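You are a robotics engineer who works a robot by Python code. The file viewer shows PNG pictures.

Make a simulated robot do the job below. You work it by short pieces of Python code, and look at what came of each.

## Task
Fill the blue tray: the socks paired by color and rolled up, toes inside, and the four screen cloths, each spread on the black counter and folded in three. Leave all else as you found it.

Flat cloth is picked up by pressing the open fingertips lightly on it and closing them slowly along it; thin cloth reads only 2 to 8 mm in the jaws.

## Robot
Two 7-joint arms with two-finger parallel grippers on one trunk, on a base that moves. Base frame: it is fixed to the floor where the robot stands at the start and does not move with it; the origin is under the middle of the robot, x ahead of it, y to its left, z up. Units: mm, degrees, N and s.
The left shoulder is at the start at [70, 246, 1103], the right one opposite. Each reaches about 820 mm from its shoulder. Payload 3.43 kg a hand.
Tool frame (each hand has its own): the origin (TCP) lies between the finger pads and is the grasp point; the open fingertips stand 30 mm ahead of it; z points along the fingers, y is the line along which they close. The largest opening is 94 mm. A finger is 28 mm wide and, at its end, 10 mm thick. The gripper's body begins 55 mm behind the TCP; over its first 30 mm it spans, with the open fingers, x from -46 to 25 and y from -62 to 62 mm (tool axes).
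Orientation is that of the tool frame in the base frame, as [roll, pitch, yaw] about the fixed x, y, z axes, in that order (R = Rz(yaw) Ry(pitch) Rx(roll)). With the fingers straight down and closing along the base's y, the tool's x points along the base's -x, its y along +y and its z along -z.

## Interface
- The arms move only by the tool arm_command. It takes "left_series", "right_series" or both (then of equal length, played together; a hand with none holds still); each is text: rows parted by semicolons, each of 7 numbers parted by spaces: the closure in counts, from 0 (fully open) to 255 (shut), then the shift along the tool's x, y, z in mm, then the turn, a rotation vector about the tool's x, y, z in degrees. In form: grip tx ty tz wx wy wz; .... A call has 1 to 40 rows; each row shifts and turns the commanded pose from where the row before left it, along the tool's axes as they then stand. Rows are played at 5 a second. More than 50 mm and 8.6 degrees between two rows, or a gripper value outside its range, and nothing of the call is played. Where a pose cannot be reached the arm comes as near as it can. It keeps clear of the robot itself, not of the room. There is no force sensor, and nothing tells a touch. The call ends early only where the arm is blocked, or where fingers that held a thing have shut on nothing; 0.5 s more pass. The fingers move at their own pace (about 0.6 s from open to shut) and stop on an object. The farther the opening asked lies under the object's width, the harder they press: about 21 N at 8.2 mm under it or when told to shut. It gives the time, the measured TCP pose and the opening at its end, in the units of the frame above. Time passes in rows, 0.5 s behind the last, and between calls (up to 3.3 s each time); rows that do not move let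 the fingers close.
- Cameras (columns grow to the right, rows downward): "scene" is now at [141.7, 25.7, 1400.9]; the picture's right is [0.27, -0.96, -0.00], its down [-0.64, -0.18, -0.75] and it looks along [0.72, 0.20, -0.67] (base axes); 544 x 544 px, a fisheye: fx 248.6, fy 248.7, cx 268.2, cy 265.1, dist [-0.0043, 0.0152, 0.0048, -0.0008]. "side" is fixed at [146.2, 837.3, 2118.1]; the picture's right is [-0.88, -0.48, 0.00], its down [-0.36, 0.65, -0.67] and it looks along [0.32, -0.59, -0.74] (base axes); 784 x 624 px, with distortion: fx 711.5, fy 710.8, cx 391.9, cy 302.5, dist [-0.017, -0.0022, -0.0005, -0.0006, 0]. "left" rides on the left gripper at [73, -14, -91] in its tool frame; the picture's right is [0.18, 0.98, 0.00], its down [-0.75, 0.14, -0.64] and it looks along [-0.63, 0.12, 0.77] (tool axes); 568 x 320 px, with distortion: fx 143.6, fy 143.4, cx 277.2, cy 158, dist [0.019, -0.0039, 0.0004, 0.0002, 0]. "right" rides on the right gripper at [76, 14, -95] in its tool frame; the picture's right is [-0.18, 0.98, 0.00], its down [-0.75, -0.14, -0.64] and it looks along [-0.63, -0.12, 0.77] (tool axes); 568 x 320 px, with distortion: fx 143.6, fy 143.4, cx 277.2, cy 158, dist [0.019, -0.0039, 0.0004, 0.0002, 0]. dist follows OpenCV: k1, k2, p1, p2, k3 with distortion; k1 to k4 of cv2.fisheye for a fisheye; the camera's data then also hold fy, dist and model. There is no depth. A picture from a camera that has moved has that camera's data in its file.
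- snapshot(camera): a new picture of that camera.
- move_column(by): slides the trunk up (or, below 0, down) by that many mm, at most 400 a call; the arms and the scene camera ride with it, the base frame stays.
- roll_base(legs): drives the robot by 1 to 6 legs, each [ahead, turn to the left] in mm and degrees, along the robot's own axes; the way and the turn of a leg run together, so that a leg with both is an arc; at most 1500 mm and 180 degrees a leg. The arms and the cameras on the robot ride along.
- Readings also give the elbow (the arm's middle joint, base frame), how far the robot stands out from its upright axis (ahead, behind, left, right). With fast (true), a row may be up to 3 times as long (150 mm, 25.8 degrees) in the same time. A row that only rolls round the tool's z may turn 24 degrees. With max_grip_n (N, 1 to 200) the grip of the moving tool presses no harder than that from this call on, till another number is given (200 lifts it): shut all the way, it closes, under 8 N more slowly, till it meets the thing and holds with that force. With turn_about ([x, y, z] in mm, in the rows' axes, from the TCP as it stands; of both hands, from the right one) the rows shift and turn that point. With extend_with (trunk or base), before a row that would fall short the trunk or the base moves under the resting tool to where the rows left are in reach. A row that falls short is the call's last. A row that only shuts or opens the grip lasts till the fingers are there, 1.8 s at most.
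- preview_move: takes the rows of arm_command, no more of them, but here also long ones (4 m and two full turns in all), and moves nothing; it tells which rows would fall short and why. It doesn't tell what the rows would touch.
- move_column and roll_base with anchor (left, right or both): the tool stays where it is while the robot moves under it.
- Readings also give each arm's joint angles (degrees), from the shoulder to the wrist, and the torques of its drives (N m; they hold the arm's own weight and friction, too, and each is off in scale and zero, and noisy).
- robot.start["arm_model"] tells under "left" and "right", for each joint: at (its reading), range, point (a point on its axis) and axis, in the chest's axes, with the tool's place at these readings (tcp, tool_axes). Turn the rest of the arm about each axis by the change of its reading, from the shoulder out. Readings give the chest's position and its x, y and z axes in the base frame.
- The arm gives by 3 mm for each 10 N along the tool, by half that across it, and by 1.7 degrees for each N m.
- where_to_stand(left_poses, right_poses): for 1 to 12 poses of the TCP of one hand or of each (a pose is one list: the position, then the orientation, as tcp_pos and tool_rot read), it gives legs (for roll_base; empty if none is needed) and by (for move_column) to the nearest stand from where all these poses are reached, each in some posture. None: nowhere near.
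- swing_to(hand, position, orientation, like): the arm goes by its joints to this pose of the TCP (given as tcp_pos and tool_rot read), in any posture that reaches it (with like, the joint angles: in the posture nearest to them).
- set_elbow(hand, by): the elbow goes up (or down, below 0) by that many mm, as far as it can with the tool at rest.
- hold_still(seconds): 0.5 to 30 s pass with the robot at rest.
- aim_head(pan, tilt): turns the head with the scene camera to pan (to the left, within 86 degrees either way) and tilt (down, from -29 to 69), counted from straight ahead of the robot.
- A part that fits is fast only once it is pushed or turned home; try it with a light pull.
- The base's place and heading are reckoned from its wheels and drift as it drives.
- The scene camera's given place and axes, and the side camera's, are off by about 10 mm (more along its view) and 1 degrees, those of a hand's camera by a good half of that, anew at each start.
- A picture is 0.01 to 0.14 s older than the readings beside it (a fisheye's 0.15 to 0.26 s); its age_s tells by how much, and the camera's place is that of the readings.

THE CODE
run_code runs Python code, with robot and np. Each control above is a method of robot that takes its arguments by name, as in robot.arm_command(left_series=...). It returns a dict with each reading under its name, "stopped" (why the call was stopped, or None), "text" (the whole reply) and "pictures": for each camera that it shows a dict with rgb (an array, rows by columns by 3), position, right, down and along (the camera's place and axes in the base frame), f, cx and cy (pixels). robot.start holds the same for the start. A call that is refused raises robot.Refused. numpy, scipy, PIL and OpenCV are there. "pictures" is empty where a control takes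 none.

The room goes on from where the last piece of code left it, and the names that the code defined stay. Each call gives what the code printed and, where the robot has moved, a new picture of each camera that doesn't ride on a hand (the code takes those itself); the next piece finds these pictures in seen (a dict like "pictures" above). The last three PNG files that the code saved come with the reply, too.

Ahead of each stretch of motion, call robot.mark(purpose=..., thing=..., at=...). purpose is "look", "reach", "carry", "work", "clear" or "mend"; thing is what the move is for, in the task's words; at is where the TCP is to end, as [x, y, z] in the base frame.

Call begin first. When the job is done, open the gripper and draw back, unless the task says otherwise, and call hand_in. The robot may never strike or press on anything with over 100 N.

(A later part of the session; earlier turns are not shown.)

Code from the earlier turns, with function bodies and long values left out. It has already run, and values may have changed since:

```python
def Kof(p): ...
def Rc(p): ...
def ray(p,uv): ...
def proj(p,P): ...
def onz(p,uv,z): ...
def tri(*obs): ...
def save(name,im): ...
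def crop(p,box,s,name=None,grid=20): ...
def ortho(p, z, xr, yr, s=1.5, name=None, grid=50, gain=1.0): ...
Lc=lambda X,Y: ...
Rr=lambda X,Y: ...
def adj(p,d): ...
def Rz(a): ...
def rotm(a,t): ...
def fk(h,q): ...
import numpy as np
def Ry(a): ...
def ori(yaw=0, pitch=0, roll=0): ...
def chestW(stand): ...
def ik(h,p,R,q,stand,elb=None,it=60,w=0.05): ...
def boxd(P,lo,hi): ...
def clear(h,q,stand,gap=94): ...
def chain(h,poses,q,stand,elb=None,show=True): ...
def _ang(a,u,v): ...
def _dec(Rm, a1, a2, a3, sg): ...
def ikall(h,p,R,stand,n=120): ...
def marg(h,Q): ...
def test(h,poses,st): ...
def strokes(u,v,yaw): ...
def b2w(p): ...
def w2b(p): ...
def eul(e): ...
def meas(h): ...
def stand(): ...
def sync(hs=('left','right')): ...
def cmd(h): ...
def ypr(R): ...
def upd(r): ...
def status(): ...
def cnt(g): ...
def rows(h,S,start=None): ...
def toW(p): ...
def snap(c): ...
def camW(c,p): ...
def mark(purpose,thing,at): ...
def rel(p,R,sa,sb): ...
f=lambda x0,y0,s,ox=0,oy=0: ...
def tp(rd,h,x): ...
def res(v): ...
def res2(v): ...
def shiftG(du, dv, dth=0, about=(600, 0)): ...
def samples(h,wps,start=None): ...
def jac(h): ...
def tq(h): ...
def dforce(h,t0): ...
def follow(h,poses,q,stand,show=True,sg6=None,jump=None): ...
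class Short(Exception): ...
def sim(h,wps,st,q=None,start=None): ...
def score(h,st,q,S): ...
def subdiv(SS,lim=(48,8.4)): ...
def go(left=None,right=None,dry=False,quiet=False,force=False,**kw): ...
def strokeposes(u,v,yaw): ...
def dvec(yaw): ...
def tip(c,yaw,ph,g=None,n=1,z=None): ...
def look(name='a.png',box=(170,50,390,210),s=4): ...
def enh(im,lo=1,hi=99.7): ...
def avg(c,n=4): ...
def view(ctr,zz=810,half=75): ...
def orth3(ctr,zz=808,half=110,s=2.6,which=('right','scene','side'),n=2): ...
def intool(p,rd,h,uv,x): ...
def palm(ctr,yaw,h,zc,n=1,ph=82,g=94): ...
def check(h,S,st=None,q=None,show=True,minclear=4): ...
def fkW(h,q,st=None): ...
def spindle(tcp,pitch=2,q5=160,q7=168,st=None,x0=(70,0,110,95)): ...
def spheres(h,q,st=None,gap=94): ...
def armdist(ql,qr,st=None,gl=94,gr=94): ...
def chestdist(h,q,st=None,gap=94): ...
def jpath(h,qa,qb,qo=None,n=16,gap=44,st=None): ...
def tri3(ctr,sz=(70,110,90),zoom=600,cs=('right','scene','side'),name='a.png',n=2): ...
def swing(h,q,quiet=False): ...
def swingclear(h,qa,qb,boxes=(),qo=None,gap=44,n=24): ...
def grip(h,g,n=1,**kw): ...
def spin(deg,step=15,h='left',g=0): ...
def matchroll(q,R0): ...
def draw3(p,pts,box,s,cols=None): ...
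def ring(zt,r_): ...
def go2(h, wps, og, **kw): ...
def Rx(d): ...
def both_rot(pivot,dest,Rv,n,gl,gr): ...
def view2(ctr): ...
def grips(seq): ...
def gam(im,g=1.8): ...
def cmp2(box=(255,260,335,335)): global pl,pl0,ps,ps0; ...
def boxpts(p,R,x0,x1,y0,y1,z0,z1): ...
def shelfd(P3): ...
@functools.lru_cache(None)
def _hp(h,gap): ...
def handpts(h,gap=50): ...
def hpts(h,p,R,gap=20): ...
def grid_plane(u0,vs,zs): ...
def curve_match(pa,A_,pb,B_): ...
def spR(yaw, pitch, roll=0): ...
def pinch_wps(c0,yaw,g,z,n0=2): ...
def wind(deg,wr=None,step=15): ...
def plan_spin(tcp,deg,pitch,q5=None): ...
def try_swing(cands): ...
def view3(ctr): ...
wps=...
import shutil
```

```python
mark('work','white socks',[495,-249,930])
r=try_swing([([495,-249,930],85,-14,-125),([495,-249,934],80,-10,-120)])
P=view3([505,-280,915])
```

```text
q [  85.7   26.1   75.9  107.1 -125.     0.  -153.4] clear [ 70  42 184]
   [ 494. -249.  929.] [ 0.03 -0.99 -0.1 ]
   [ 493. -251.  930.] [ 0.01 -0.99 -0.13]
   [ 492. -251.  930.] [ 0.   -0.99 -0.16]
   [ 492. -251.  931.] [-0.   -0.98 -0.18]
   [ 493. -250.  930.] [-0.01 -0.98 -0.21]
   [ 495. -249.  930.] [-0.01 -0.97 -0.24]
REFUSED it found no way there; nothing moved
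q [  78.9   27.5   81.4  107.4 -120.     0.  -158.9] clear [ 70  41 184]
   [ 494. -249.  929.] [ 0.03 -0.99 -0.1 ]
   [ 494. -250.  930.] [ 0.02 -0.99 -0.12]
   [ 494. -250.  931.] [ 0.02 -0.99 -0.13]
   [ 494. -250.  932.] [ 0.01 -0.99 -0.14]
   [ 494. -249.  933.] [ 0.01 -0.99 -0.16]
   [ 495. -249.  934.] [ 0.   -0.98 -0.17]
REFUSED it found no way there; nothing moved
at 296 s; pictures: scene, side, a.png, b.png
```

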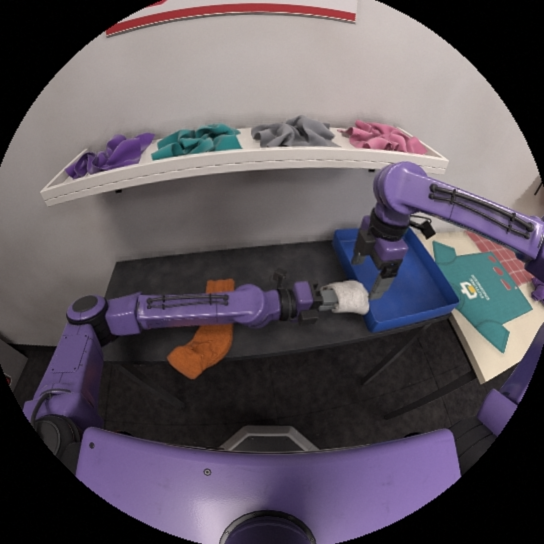

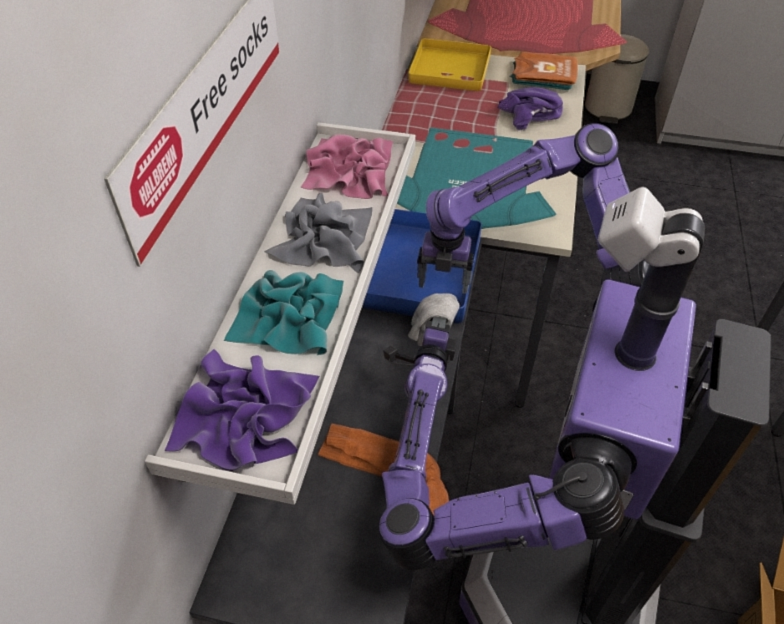

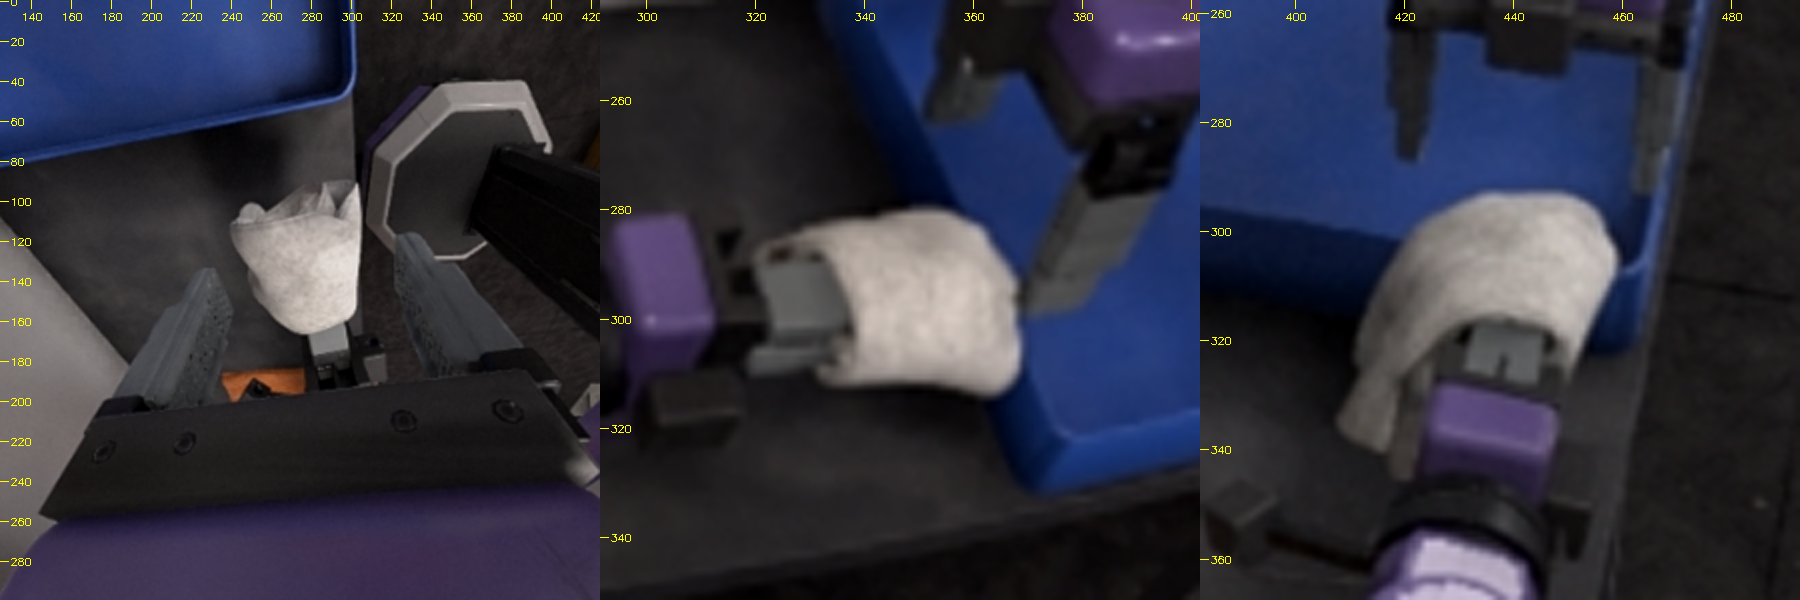

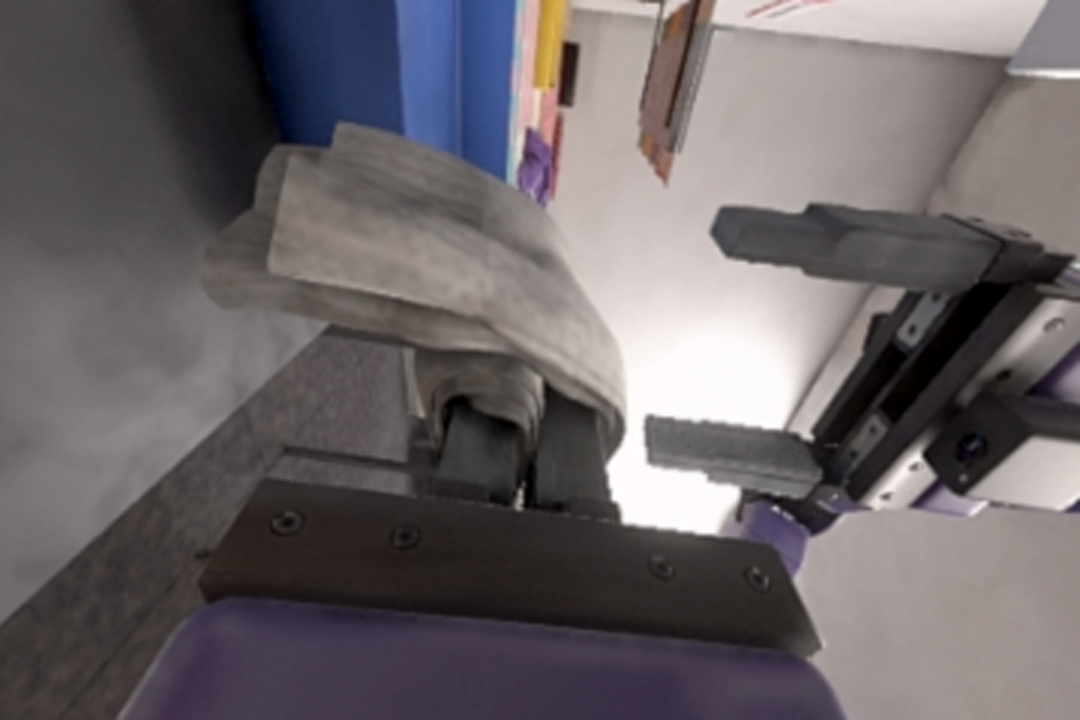

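```python
sync(('left',)); pL,RL=meas('left')
def sproll(R):
    z=R[:,2]; yaw=np.degrees(np.arctan2(z[1],z[0])); pit=np.degrees(np.arcsin(z[2])); R0=spR(yaw,pit); return yaw,pit,np.degrees(np.arctan2(R[:,0]@R0[:,1],R[:,0]@R0[:,0]))
print(sproll(RL))
def prev(h,wl):
    S=subdiv({h:samples(h,wl)})[h]; r=robot.preview_move(**{h+'_series':rows(h,S)[0]}); print(len(S),r['text'][:500])
for yw,pt in((-89,-14),(-93,-14),(-97,-14)):
    wl=[(2,np.array([495,-249,930.]),spR((yw-88)/2,-11,100),0),(10,np.array([495,-249,930.]),spR(yw,pt,178),0)]
    prev('left',wl)
```

```text
(np.float64(-88.37283361354528), np.float64(-5.972276476522189), np.float64(95.5301082449362))
12 every row is in reach
12 every row is in reach
12 every row is in reach
at 296 s; pictures: scene, side
```

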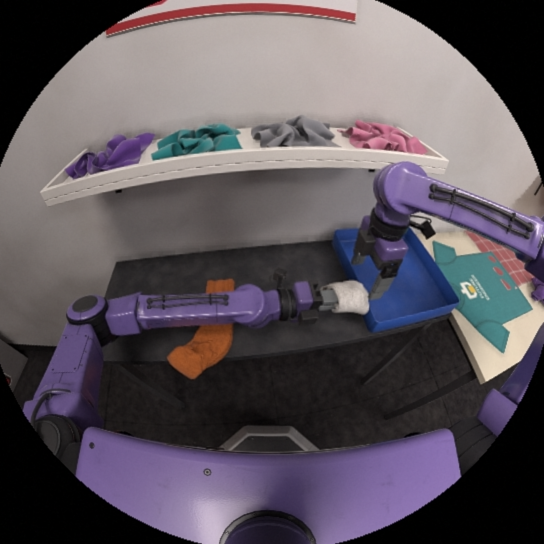

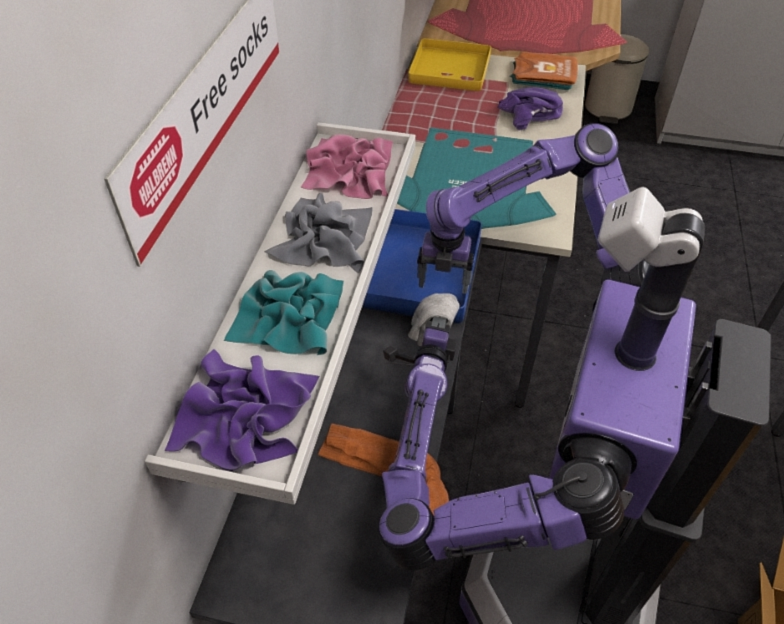

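```python
wl=[(2,np.array([495,-249,930.]),spR(-88.5,-11,100),0),(10,np.array([495,-249,930.]),spR(-89,-14,178),0)]
try: go(left=wl,force=True)
except Short as ex: print(ex)
print(sproll(meas('left')[1]))
P=view3([505,-280,915])
```

```text
left unreachable
left unreachable
t 299.9 stand [  84.   -38.4   -7.9 1088.6]
left [ 495.  -249.3  930. ] ypr [ 91.7 -76.1   1.9] gap 9.7 dcmd [-0.  -0.3  0. ] q [  82.   27.   79.  108. -139.   -4. -138.] ('top', 97, array([ 467.,  263., 1046.]))
right [ 498.6 -301.7 1016.9] ypr [91.5 -0.1 -0.1] gap 84.5 dcmd [ 0.6 -0.7 -0.1] q [ 139.   49.   54.  113.  -30. -100.  -17.] ('shelf', 54, array([ 239., -514., 1234.]))
(np.float64(-88.78865469978454), np.float64(-13.864463328291599), np.float64(178.03731192431678))
at 301 s; pictures: scene, side, a.png, b.png
```

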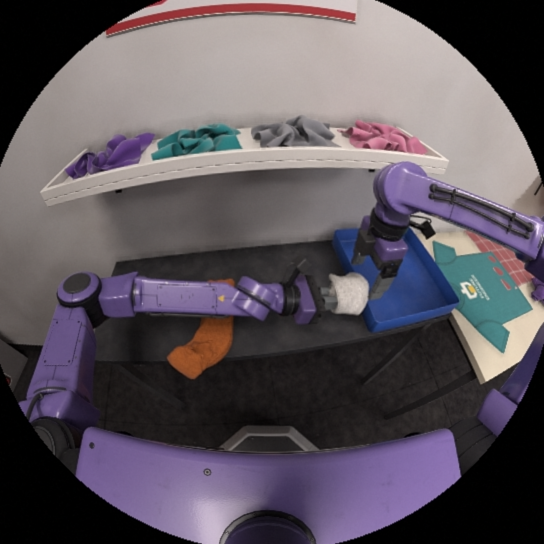

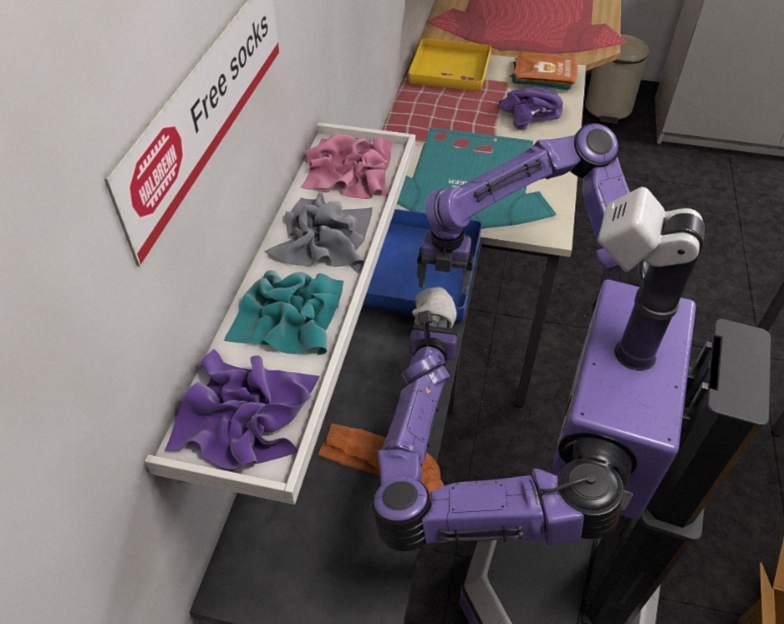

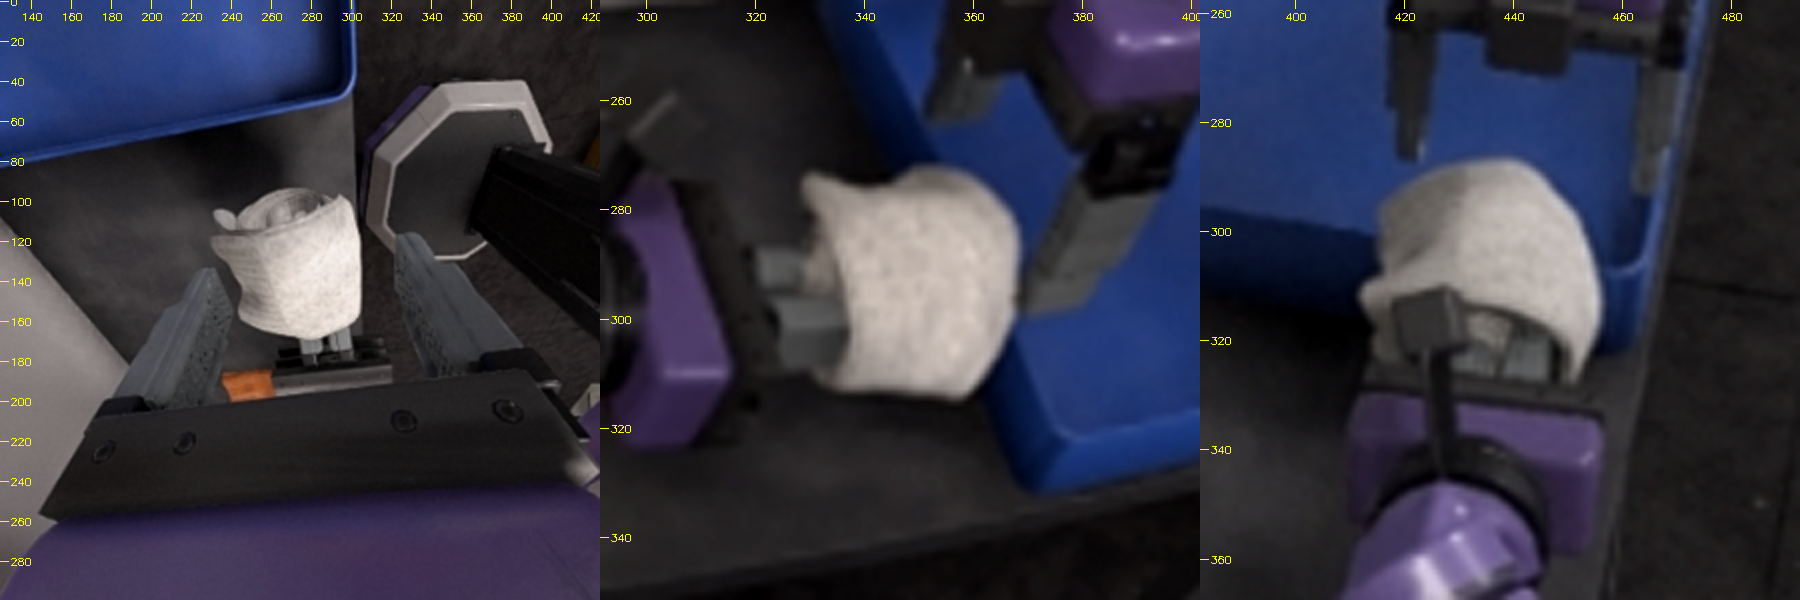

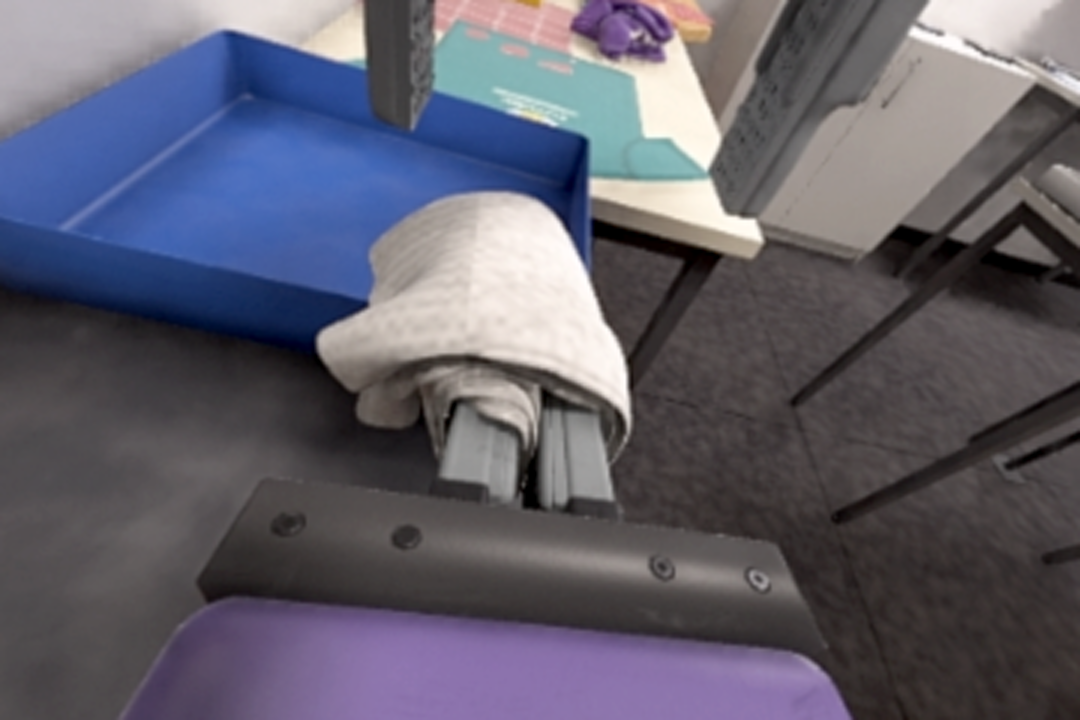

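```python
pl_,Rl=meas('left')
pts=[ring(30,27),ring(60,27),[pl_+Rl[:,2]*30]]; cols=[(255,0,0),(0,255,0),(255,0,0)]
pr=avg('right',3); ps=avg('scene',3); pd=avg('side',3)
save('a.png',np.hstack([draw3(pr,pts,(220,80,320,180),6,cols),draw3(ps,pts,(315,260,375,320),10,cols),draw3(pd,pts,(405,275,465,335),10,cols)]))
```

```text
at 301 s; pictures: a.png
```

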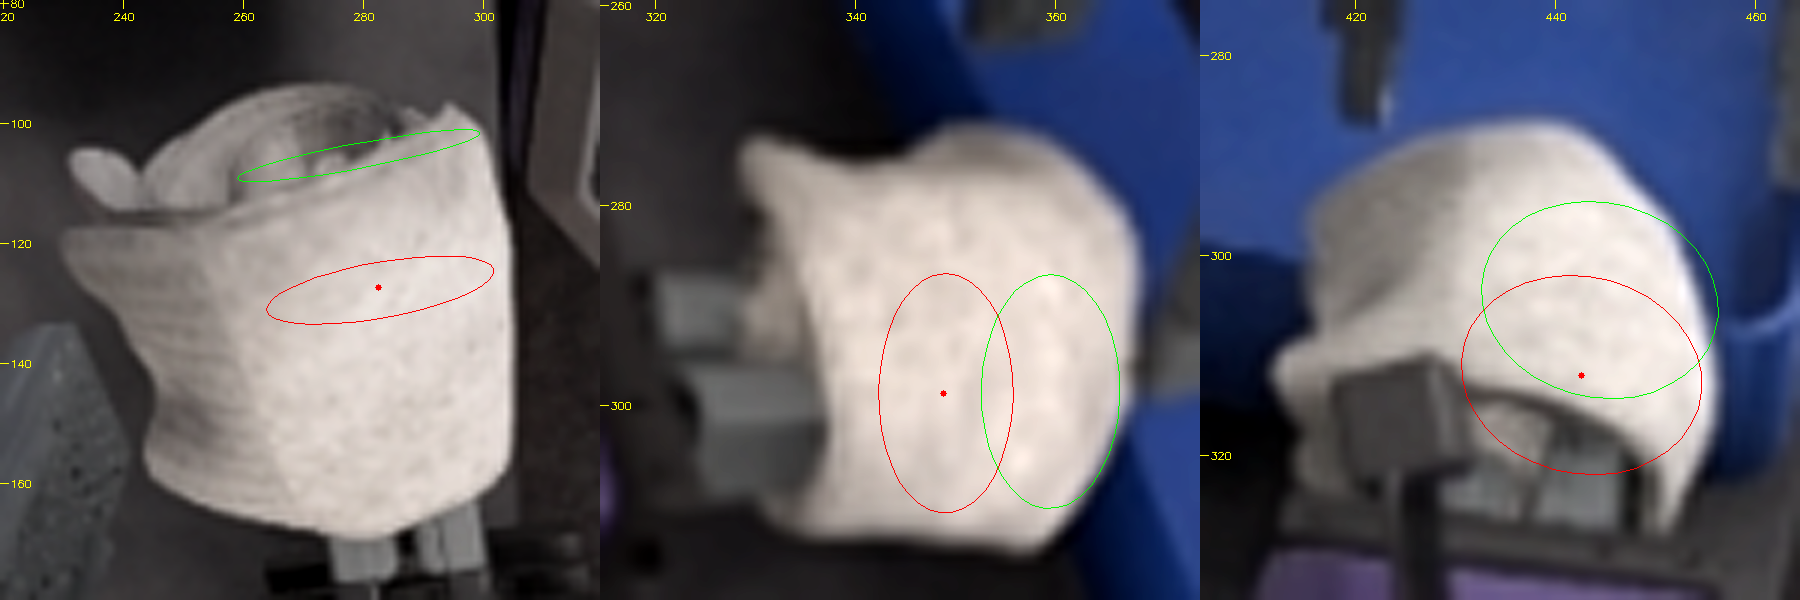

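```python
ax=Rl[:,2]; RR=ori(91,13.5,-20); print(RR[:,0].round(2),ax.round(2),RR[:,2].round(2))
cen=pl_+48*ax; tc=cen-8*RR[:,2]+np.array([3,0,0]); yv=RR[:,1]*np.sign(RR[0,1])
mark('reach','white sock roll',tc)
wps=[(3,tc-62*RR[:,2]+yv*14,RR,94),(3,tc+yv*12,RR,94),(1,tc+yv*7,RR,64),(1,tc+yv*2,RR,40),(1,tc,RR,0),(1,tc,RR,0)]
print(go(right=wps,dry=True)); go2('right',wps,0)
P=view3([505,-280,915])
```

```text
[ 0.1  -0.97 -0.22] [ 0.02 -0.97 -0.24] [ 0.33  0.24 -0.91]
right step [26.7  8. ] added 0 right rows 10 bad [] clear (('trayL', 57), 5) margin 14.0 J4 maxdq 9.0 qend [122.  71.  58. 130. -69. -70. -24.] elb [ 189. -570. 1138.]
True
t 304.3 stand [  84.   -38.5   -7.9 1088.6]
left [ 489.9 -248.1  929.3] ypr [ 90.8 -76.    2. ] gap 9.5 dcmd [-5.1  0.9 -0.7] q [  83.   27.   78.  109. -139.   -3. -138.] ('top', 97, array([ 467.,  263., 1049.]))
right [ 500.1 -300.9  927.2] ypr [ 90.9  13.3 -20.4] gap 29.7 dcmd [ 3.7 -3.1  1.4] q [130.  69.  50. 130. -69. -66. -26.] ('trayL', 62, array([ 189., -567., 1153.]))
at 304 s; pictures: scene, side, a.png, b.png
```

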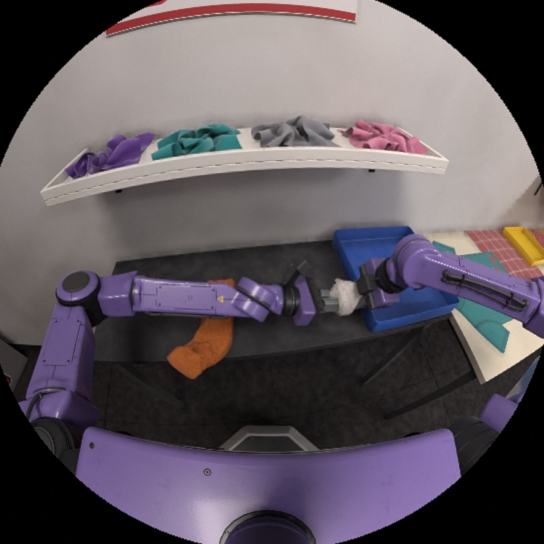

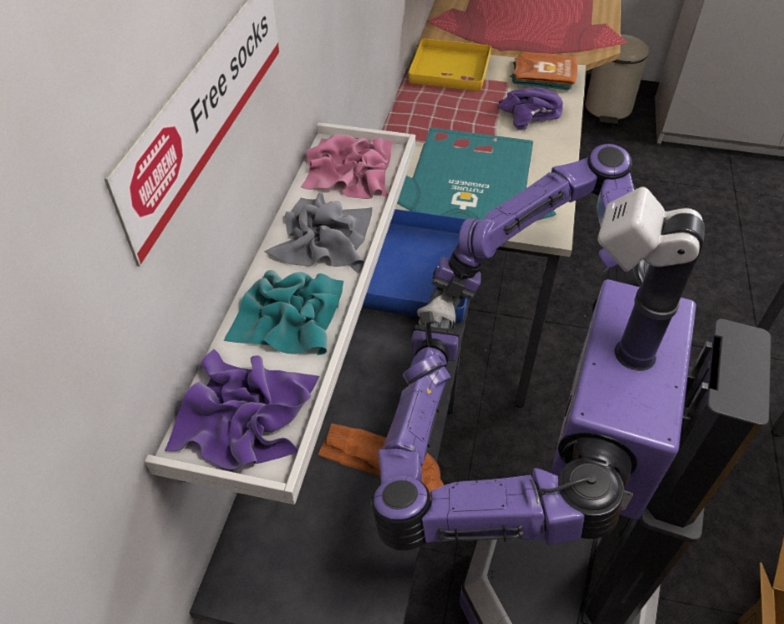

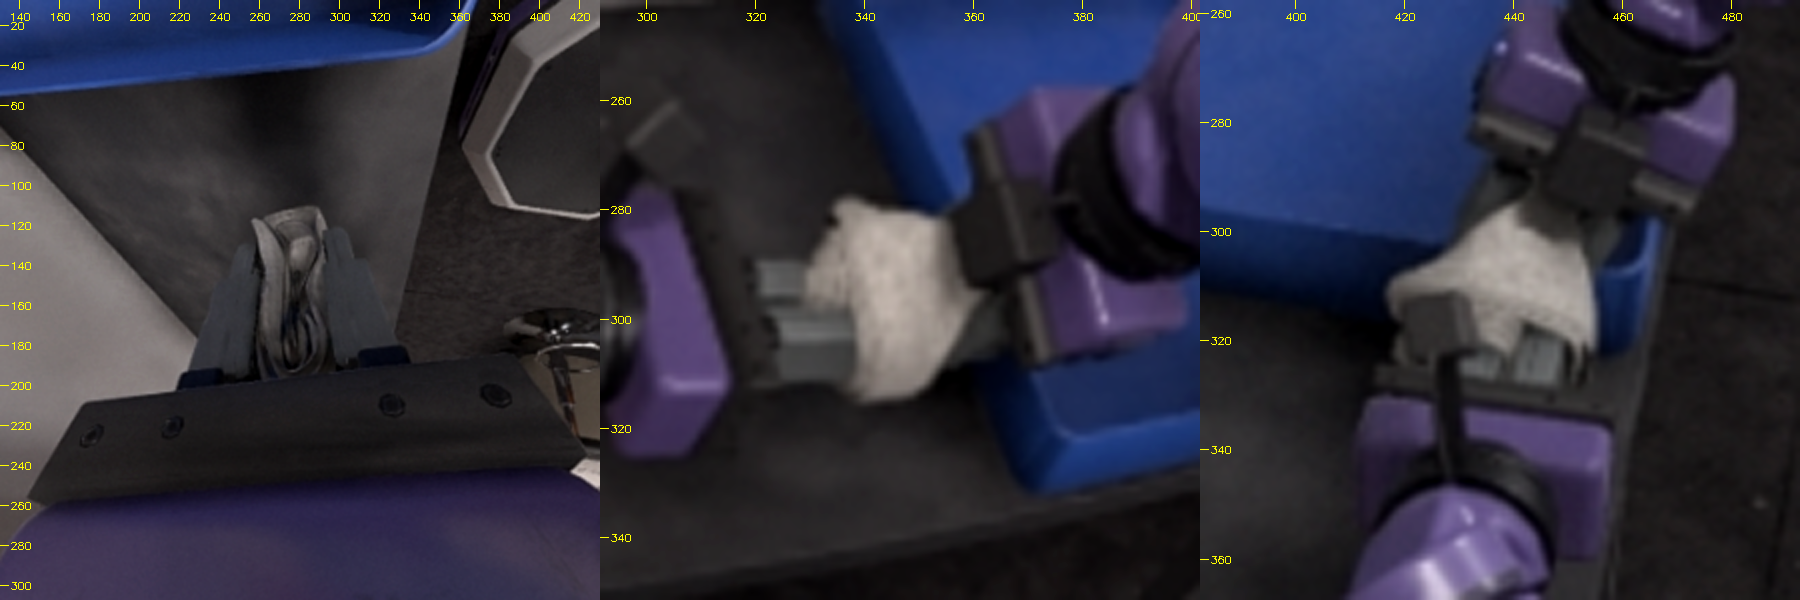

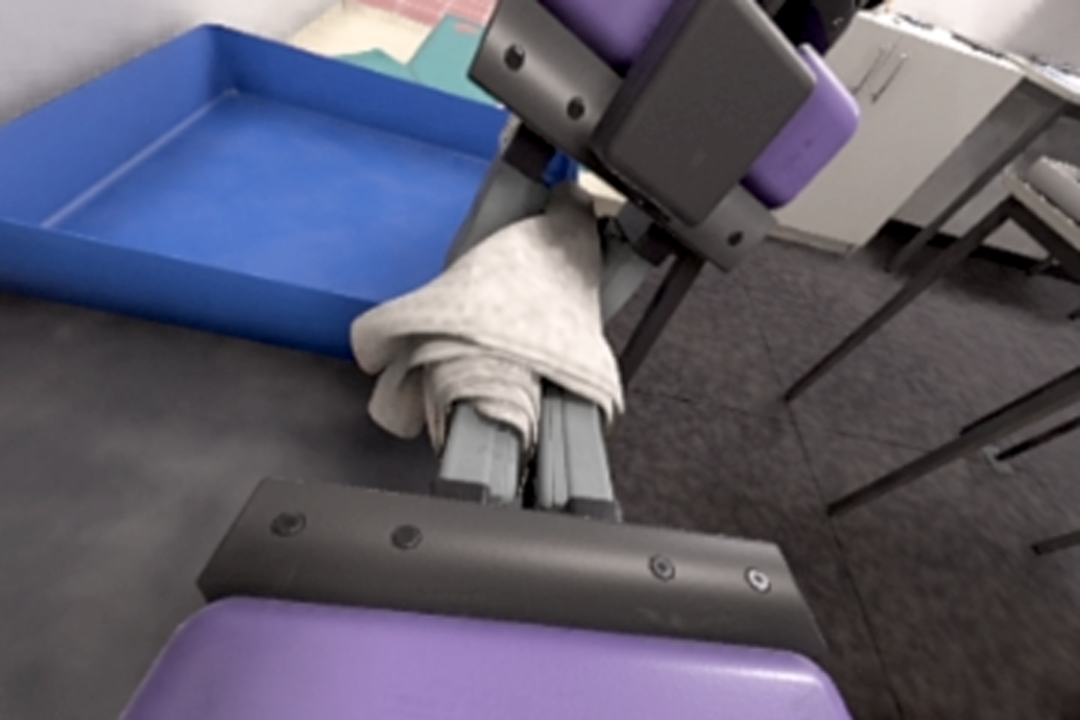

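```python
mark('carry','white sock roll',[482,-622,845])
t2=tc+yv*7+ax*2
go2('right',[(1,t2,RR,0),(1,t2+ax*1.5,RR,0),(2,t2+ax*12,RR,0),(4,t2+ax*62+np.array([0,0,2]),RR,0)],16)
P=view3([505,-340,905])
```

```text
t 306.4 stand [  84.   -38.5   -7.9 1088.6]
left [ 494.9 -248.8  930. ] ypr [ 91.4 -76.    2. ] gap 15.4 dcmd [-0.1  0.2  0. ] q [  83.   27.   78.  108. -138.   -3. -138.] ('top', 98, array([ 468.,  262., 1050.]))
right [ 504.9 -360.7  914.3] ypr [ 91.2  13.3 -20. ] gap 21.1 dcmd [ 0.7 -0.8 -0.6] q [130.  78.  48. 125. -66. -69. -38.] ('trayL', 25, array([ 157., -578., 1127.]))
at 307 s; pictures: scene, side, a.png, b.png
```

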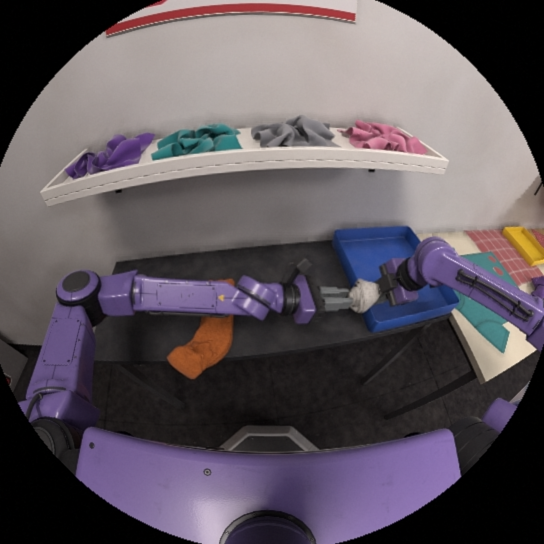

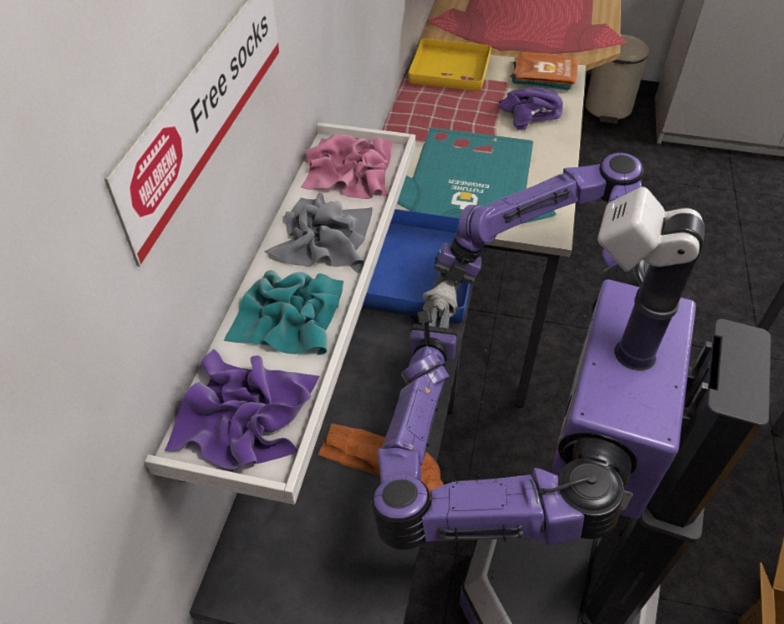

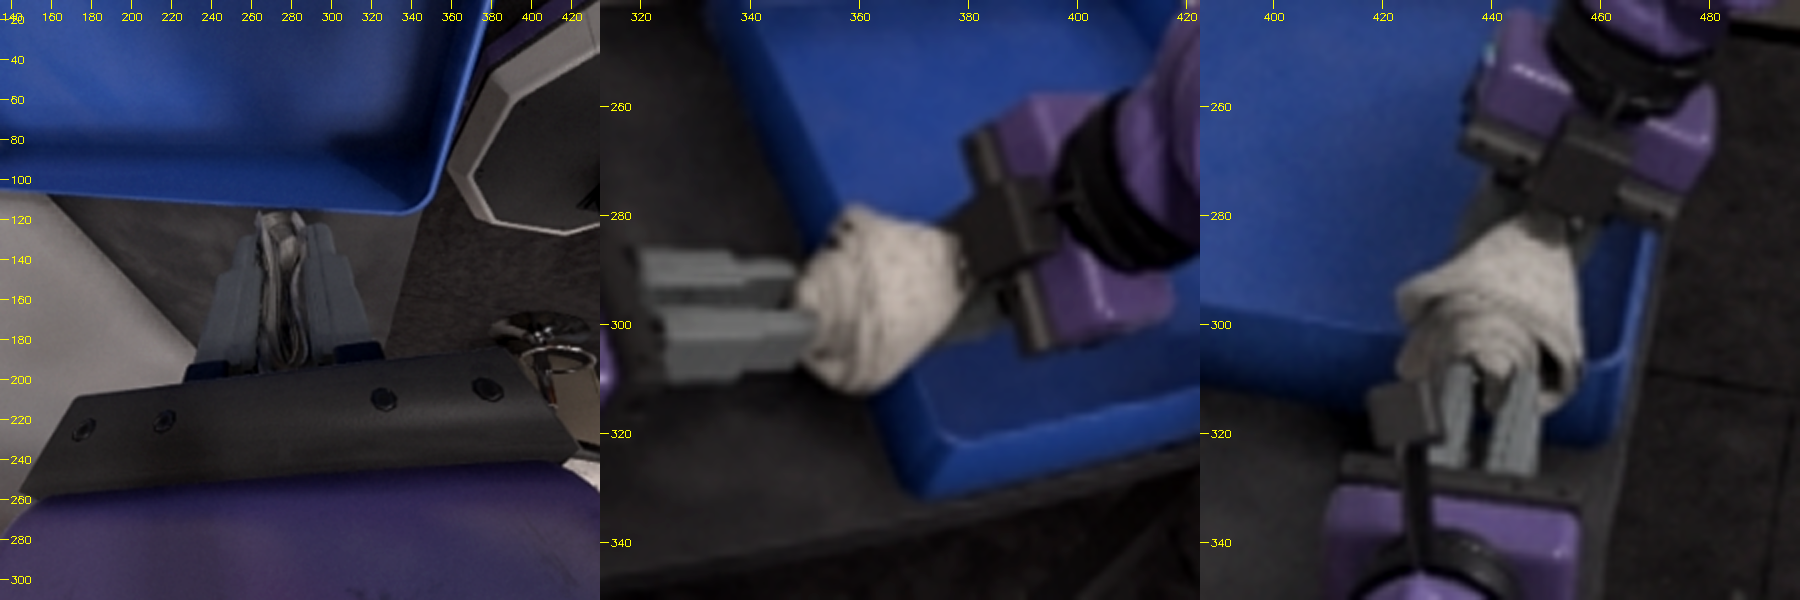

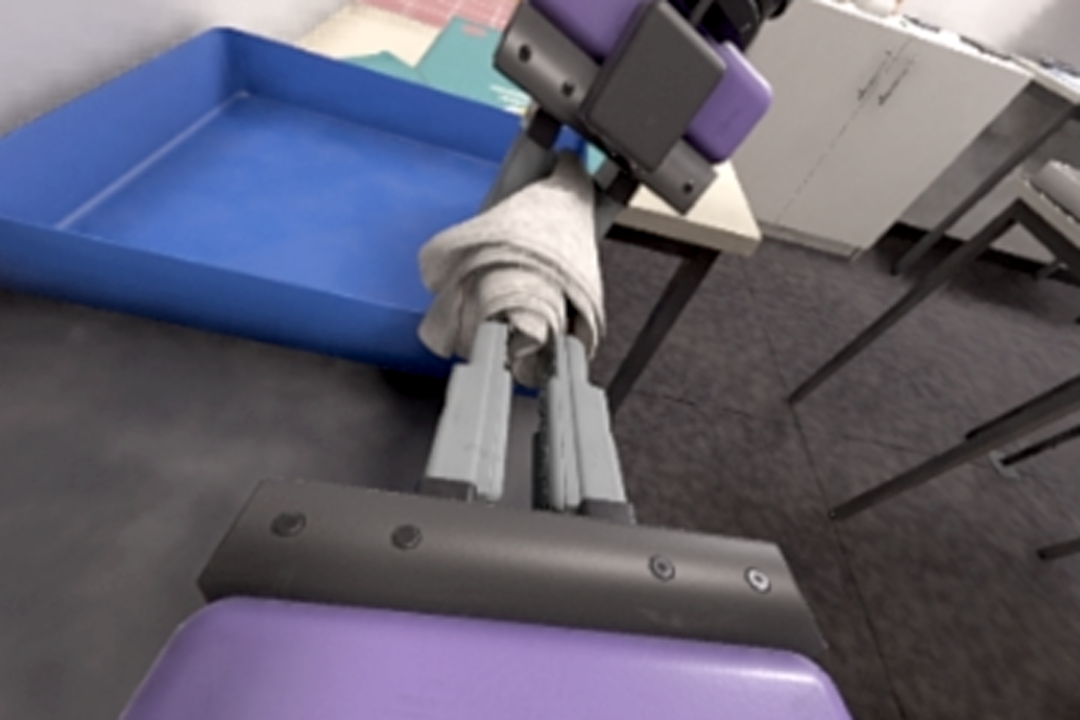

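```python
pl=avg('left',4); pr=avg('right',4); ps=avg('scene',4); pd=avg('side',4)
ims=[ortho(p,856,(430,730),(-700,-340),1.6,None,25,1.2) for p in (pl,ps,pd)]
ims2=[ortho(p,803,(430,830),(-700,-340),1.6,None,25,1.2) for p in (pl,ps,pd)]
save('a.png',np.vstack([np.hstack(ims),np.hstack(ims2)]))
```

```text
at 307 s; pictures: a.png
```

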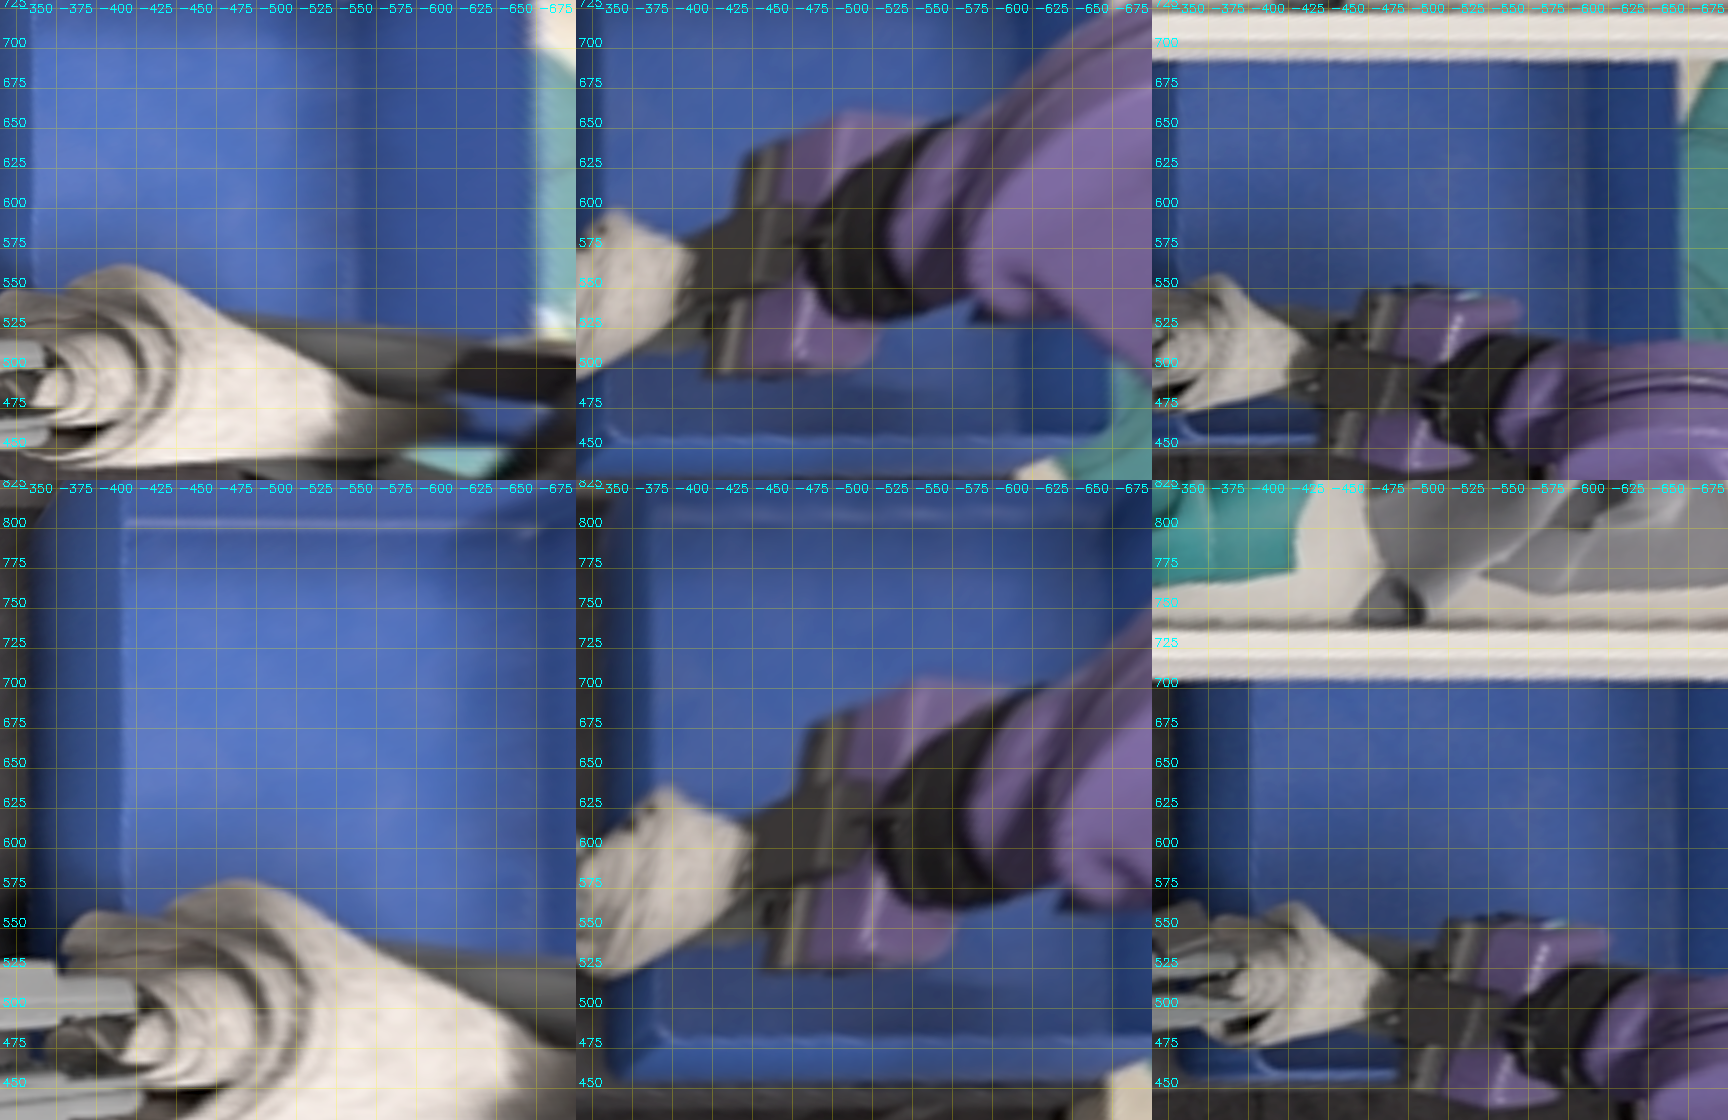

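```python
import inspect
status()
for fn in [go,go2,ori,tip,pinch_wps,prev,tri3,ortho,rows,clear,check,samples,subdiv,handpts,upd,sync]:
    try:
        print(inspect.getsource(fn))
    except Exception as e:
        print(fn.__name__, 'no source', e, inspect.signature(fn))
```

```text
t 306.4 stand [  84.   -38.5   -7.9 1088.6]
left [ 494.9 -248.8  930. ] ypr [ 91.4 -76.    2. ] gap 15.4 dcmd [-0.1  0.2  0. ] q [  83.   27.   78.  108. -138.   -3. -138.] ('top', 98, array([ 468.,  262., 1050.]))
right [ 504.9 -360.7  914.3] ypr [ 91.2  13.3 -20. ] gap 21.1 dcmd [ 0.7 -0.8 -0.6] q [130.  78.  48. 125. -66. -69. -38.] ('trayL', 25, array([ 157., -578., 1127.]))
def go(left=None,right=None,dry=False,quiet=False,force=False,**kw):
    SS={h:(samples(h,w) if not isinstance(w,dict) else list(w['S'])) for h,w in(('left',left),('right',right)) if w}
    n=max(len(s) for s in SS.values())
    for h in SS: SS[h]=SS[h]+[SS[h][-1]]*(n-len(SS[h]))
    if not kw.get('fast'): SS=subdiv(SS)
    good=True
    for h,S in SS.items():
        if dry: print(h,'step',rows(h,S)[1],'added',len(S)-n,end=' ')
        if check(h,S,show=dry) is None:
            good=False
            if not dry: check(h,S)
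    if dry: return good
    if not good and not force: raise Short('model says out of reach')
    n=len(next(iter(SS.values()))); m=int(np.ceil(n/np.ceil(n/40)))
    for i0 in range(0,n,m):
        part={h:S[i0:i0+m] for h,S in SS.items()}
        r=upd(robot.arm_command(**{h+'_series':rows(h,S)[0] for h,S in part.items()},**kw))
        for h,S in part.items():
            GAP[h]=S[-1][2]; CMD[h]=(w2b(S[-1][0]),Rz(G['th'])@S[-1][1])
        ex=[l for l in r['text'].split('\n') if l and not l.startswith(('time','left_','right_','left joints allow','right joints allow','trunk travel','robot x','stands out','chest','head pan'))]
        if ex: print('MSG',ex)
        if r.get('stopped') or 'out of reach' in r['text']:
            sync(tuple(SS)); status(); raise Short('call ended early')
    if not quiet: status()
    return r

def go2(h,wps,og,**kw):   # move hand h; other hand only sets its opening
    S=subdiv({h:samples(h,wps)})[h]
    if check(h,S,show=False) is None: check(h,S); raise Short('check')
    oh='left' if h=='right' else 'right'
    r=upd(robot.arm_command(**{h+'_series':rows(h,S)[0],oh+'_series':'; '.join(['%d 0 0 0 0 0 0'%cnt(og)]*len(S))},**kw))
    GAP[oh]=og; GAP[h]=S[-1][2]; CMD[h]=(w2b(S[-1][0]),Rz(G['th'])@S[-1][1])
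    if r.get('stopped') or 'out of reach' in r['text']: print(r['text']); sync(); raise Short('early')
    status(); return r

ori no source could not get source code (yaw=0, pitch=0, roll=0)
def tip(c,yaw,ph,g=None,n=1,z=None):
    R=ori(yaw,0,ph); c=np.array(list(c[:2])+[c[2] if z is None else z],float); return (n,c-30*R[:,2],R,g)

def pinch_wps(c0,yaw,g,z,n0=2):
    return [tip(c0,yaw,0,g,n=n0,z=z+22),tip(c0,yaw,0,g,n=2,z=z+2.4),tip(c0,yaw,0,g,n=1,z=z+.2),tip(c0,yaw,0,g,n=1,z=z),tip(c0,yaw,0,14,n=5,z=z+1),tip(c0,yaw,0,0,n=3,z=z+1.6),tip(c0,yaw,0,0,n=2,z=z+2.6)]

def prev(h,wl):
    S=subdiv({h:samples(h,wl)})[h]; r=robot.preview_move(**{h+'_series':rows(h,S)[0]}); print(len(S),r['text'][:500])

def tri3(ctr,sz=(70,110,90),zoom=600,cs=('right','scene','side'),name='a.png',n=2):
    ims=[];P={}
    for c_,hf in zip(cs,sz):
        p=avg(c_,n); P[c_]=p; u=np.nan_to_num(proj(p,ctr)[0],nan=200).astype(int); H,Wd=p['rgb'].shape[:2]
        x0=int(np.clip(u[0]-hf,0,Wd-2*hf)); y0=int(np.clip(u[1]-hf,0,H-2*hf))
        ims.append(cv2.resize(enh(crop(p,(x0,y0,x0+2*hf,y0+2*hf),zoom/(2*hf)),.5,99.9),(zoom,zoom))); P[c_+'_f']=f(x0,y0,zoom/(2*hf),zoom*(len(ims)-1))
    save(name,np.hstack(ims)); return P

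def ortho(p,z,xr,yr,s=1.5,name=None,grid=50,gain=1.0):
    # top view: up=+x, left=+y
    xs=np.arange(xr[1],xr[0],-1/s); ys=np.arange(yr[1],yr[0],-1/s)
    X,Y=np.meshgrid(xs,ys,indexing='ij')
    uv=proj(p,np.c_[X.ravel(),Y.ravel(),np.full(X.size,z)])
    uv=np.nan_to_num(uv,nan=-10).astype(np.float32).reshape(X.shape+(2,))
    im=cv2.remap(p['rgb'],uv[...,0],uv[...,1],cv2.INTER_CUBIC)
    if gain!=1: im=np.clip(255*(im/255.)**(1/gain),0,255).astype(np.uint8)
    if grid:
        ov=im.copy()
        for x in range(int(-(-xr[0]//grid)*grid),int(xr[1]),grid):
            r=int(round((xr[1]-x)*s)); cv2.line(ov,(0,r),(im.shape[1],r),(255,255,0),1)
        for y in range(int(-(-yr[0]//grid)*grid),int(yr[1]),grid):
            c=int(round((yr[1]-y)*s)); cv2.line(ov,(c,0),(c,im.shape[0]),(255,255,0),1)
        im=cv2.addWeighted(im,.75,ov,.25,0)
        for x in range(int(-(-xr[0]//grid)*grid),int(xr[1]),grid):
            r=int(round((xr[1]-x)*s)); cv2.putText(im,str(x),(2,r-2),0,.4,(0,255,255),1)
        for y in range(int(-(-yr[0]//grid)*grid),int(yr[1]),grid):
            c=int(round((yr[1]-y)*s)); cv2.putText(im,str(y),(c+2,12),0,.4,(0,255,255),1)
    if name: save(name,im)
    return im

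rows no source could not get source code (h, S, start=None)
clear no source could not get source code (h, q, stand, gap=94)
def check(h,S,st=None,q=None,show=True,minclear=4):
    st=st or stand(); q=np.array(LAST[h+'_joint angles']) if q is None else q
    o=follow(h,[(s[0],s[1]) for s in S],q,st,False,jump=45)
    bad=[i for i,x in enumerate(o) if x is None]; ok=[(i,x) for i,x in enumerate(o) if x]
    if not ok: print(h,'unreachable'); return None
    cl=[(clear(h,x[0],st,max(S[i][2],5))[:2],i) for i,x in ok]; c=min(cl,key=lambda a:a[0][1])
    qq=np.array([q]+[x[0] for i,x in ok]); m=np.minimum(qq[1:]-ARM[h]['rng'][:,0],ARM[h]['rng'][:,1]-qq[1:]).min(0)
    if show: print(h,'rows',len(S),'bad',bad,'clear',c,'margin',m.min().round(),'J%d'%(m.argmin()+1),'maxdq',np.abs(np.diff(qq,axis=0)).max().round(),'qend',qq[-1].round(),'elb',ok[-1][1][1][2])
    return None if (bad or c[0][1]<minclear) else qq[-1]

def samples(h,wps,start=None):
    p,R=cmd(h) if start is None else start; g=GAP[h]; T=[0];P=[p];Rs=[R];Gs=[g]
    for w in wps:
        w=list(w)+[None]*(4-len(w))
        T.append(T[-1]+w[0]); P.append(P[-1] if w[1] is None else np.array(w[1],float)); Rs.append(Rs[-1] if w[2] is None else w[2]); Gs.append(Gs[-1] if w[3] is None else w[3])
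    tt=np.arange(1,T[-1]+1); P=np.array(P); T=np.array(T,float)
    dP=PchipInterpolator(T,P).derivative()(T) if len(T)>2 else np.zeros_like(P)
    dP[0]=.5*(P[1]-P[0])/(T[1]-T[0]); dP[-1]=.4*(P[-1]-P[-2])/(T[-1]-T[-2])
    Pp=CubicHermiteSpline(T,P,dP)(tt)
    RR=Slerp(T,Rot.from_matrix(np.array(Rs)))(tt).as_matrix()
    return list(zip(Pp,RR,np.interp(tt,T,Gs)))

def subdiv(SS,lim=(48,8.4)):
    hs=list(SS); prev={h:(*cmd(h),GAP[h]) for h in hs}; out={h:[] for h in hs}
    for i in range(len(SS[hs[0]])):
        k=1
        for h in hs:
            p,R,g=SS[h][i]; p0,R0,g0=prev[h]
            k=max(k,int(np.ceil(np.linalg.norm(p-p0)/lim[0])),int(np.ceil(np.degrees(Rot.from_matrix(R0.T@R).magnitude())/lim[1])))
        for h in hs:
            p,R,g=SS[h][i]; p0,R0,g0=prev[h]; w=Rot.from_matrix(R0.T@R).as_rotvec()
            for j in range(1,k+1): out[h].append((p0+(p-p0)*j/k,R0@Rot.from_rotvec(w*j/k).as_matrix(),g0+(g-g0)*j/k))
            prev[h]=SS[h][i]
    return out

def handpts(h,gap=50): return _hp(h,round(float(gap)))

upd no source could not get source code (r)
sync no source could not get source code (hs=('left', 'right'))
at 307 s; pictures: none, as the robot has not moved
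```

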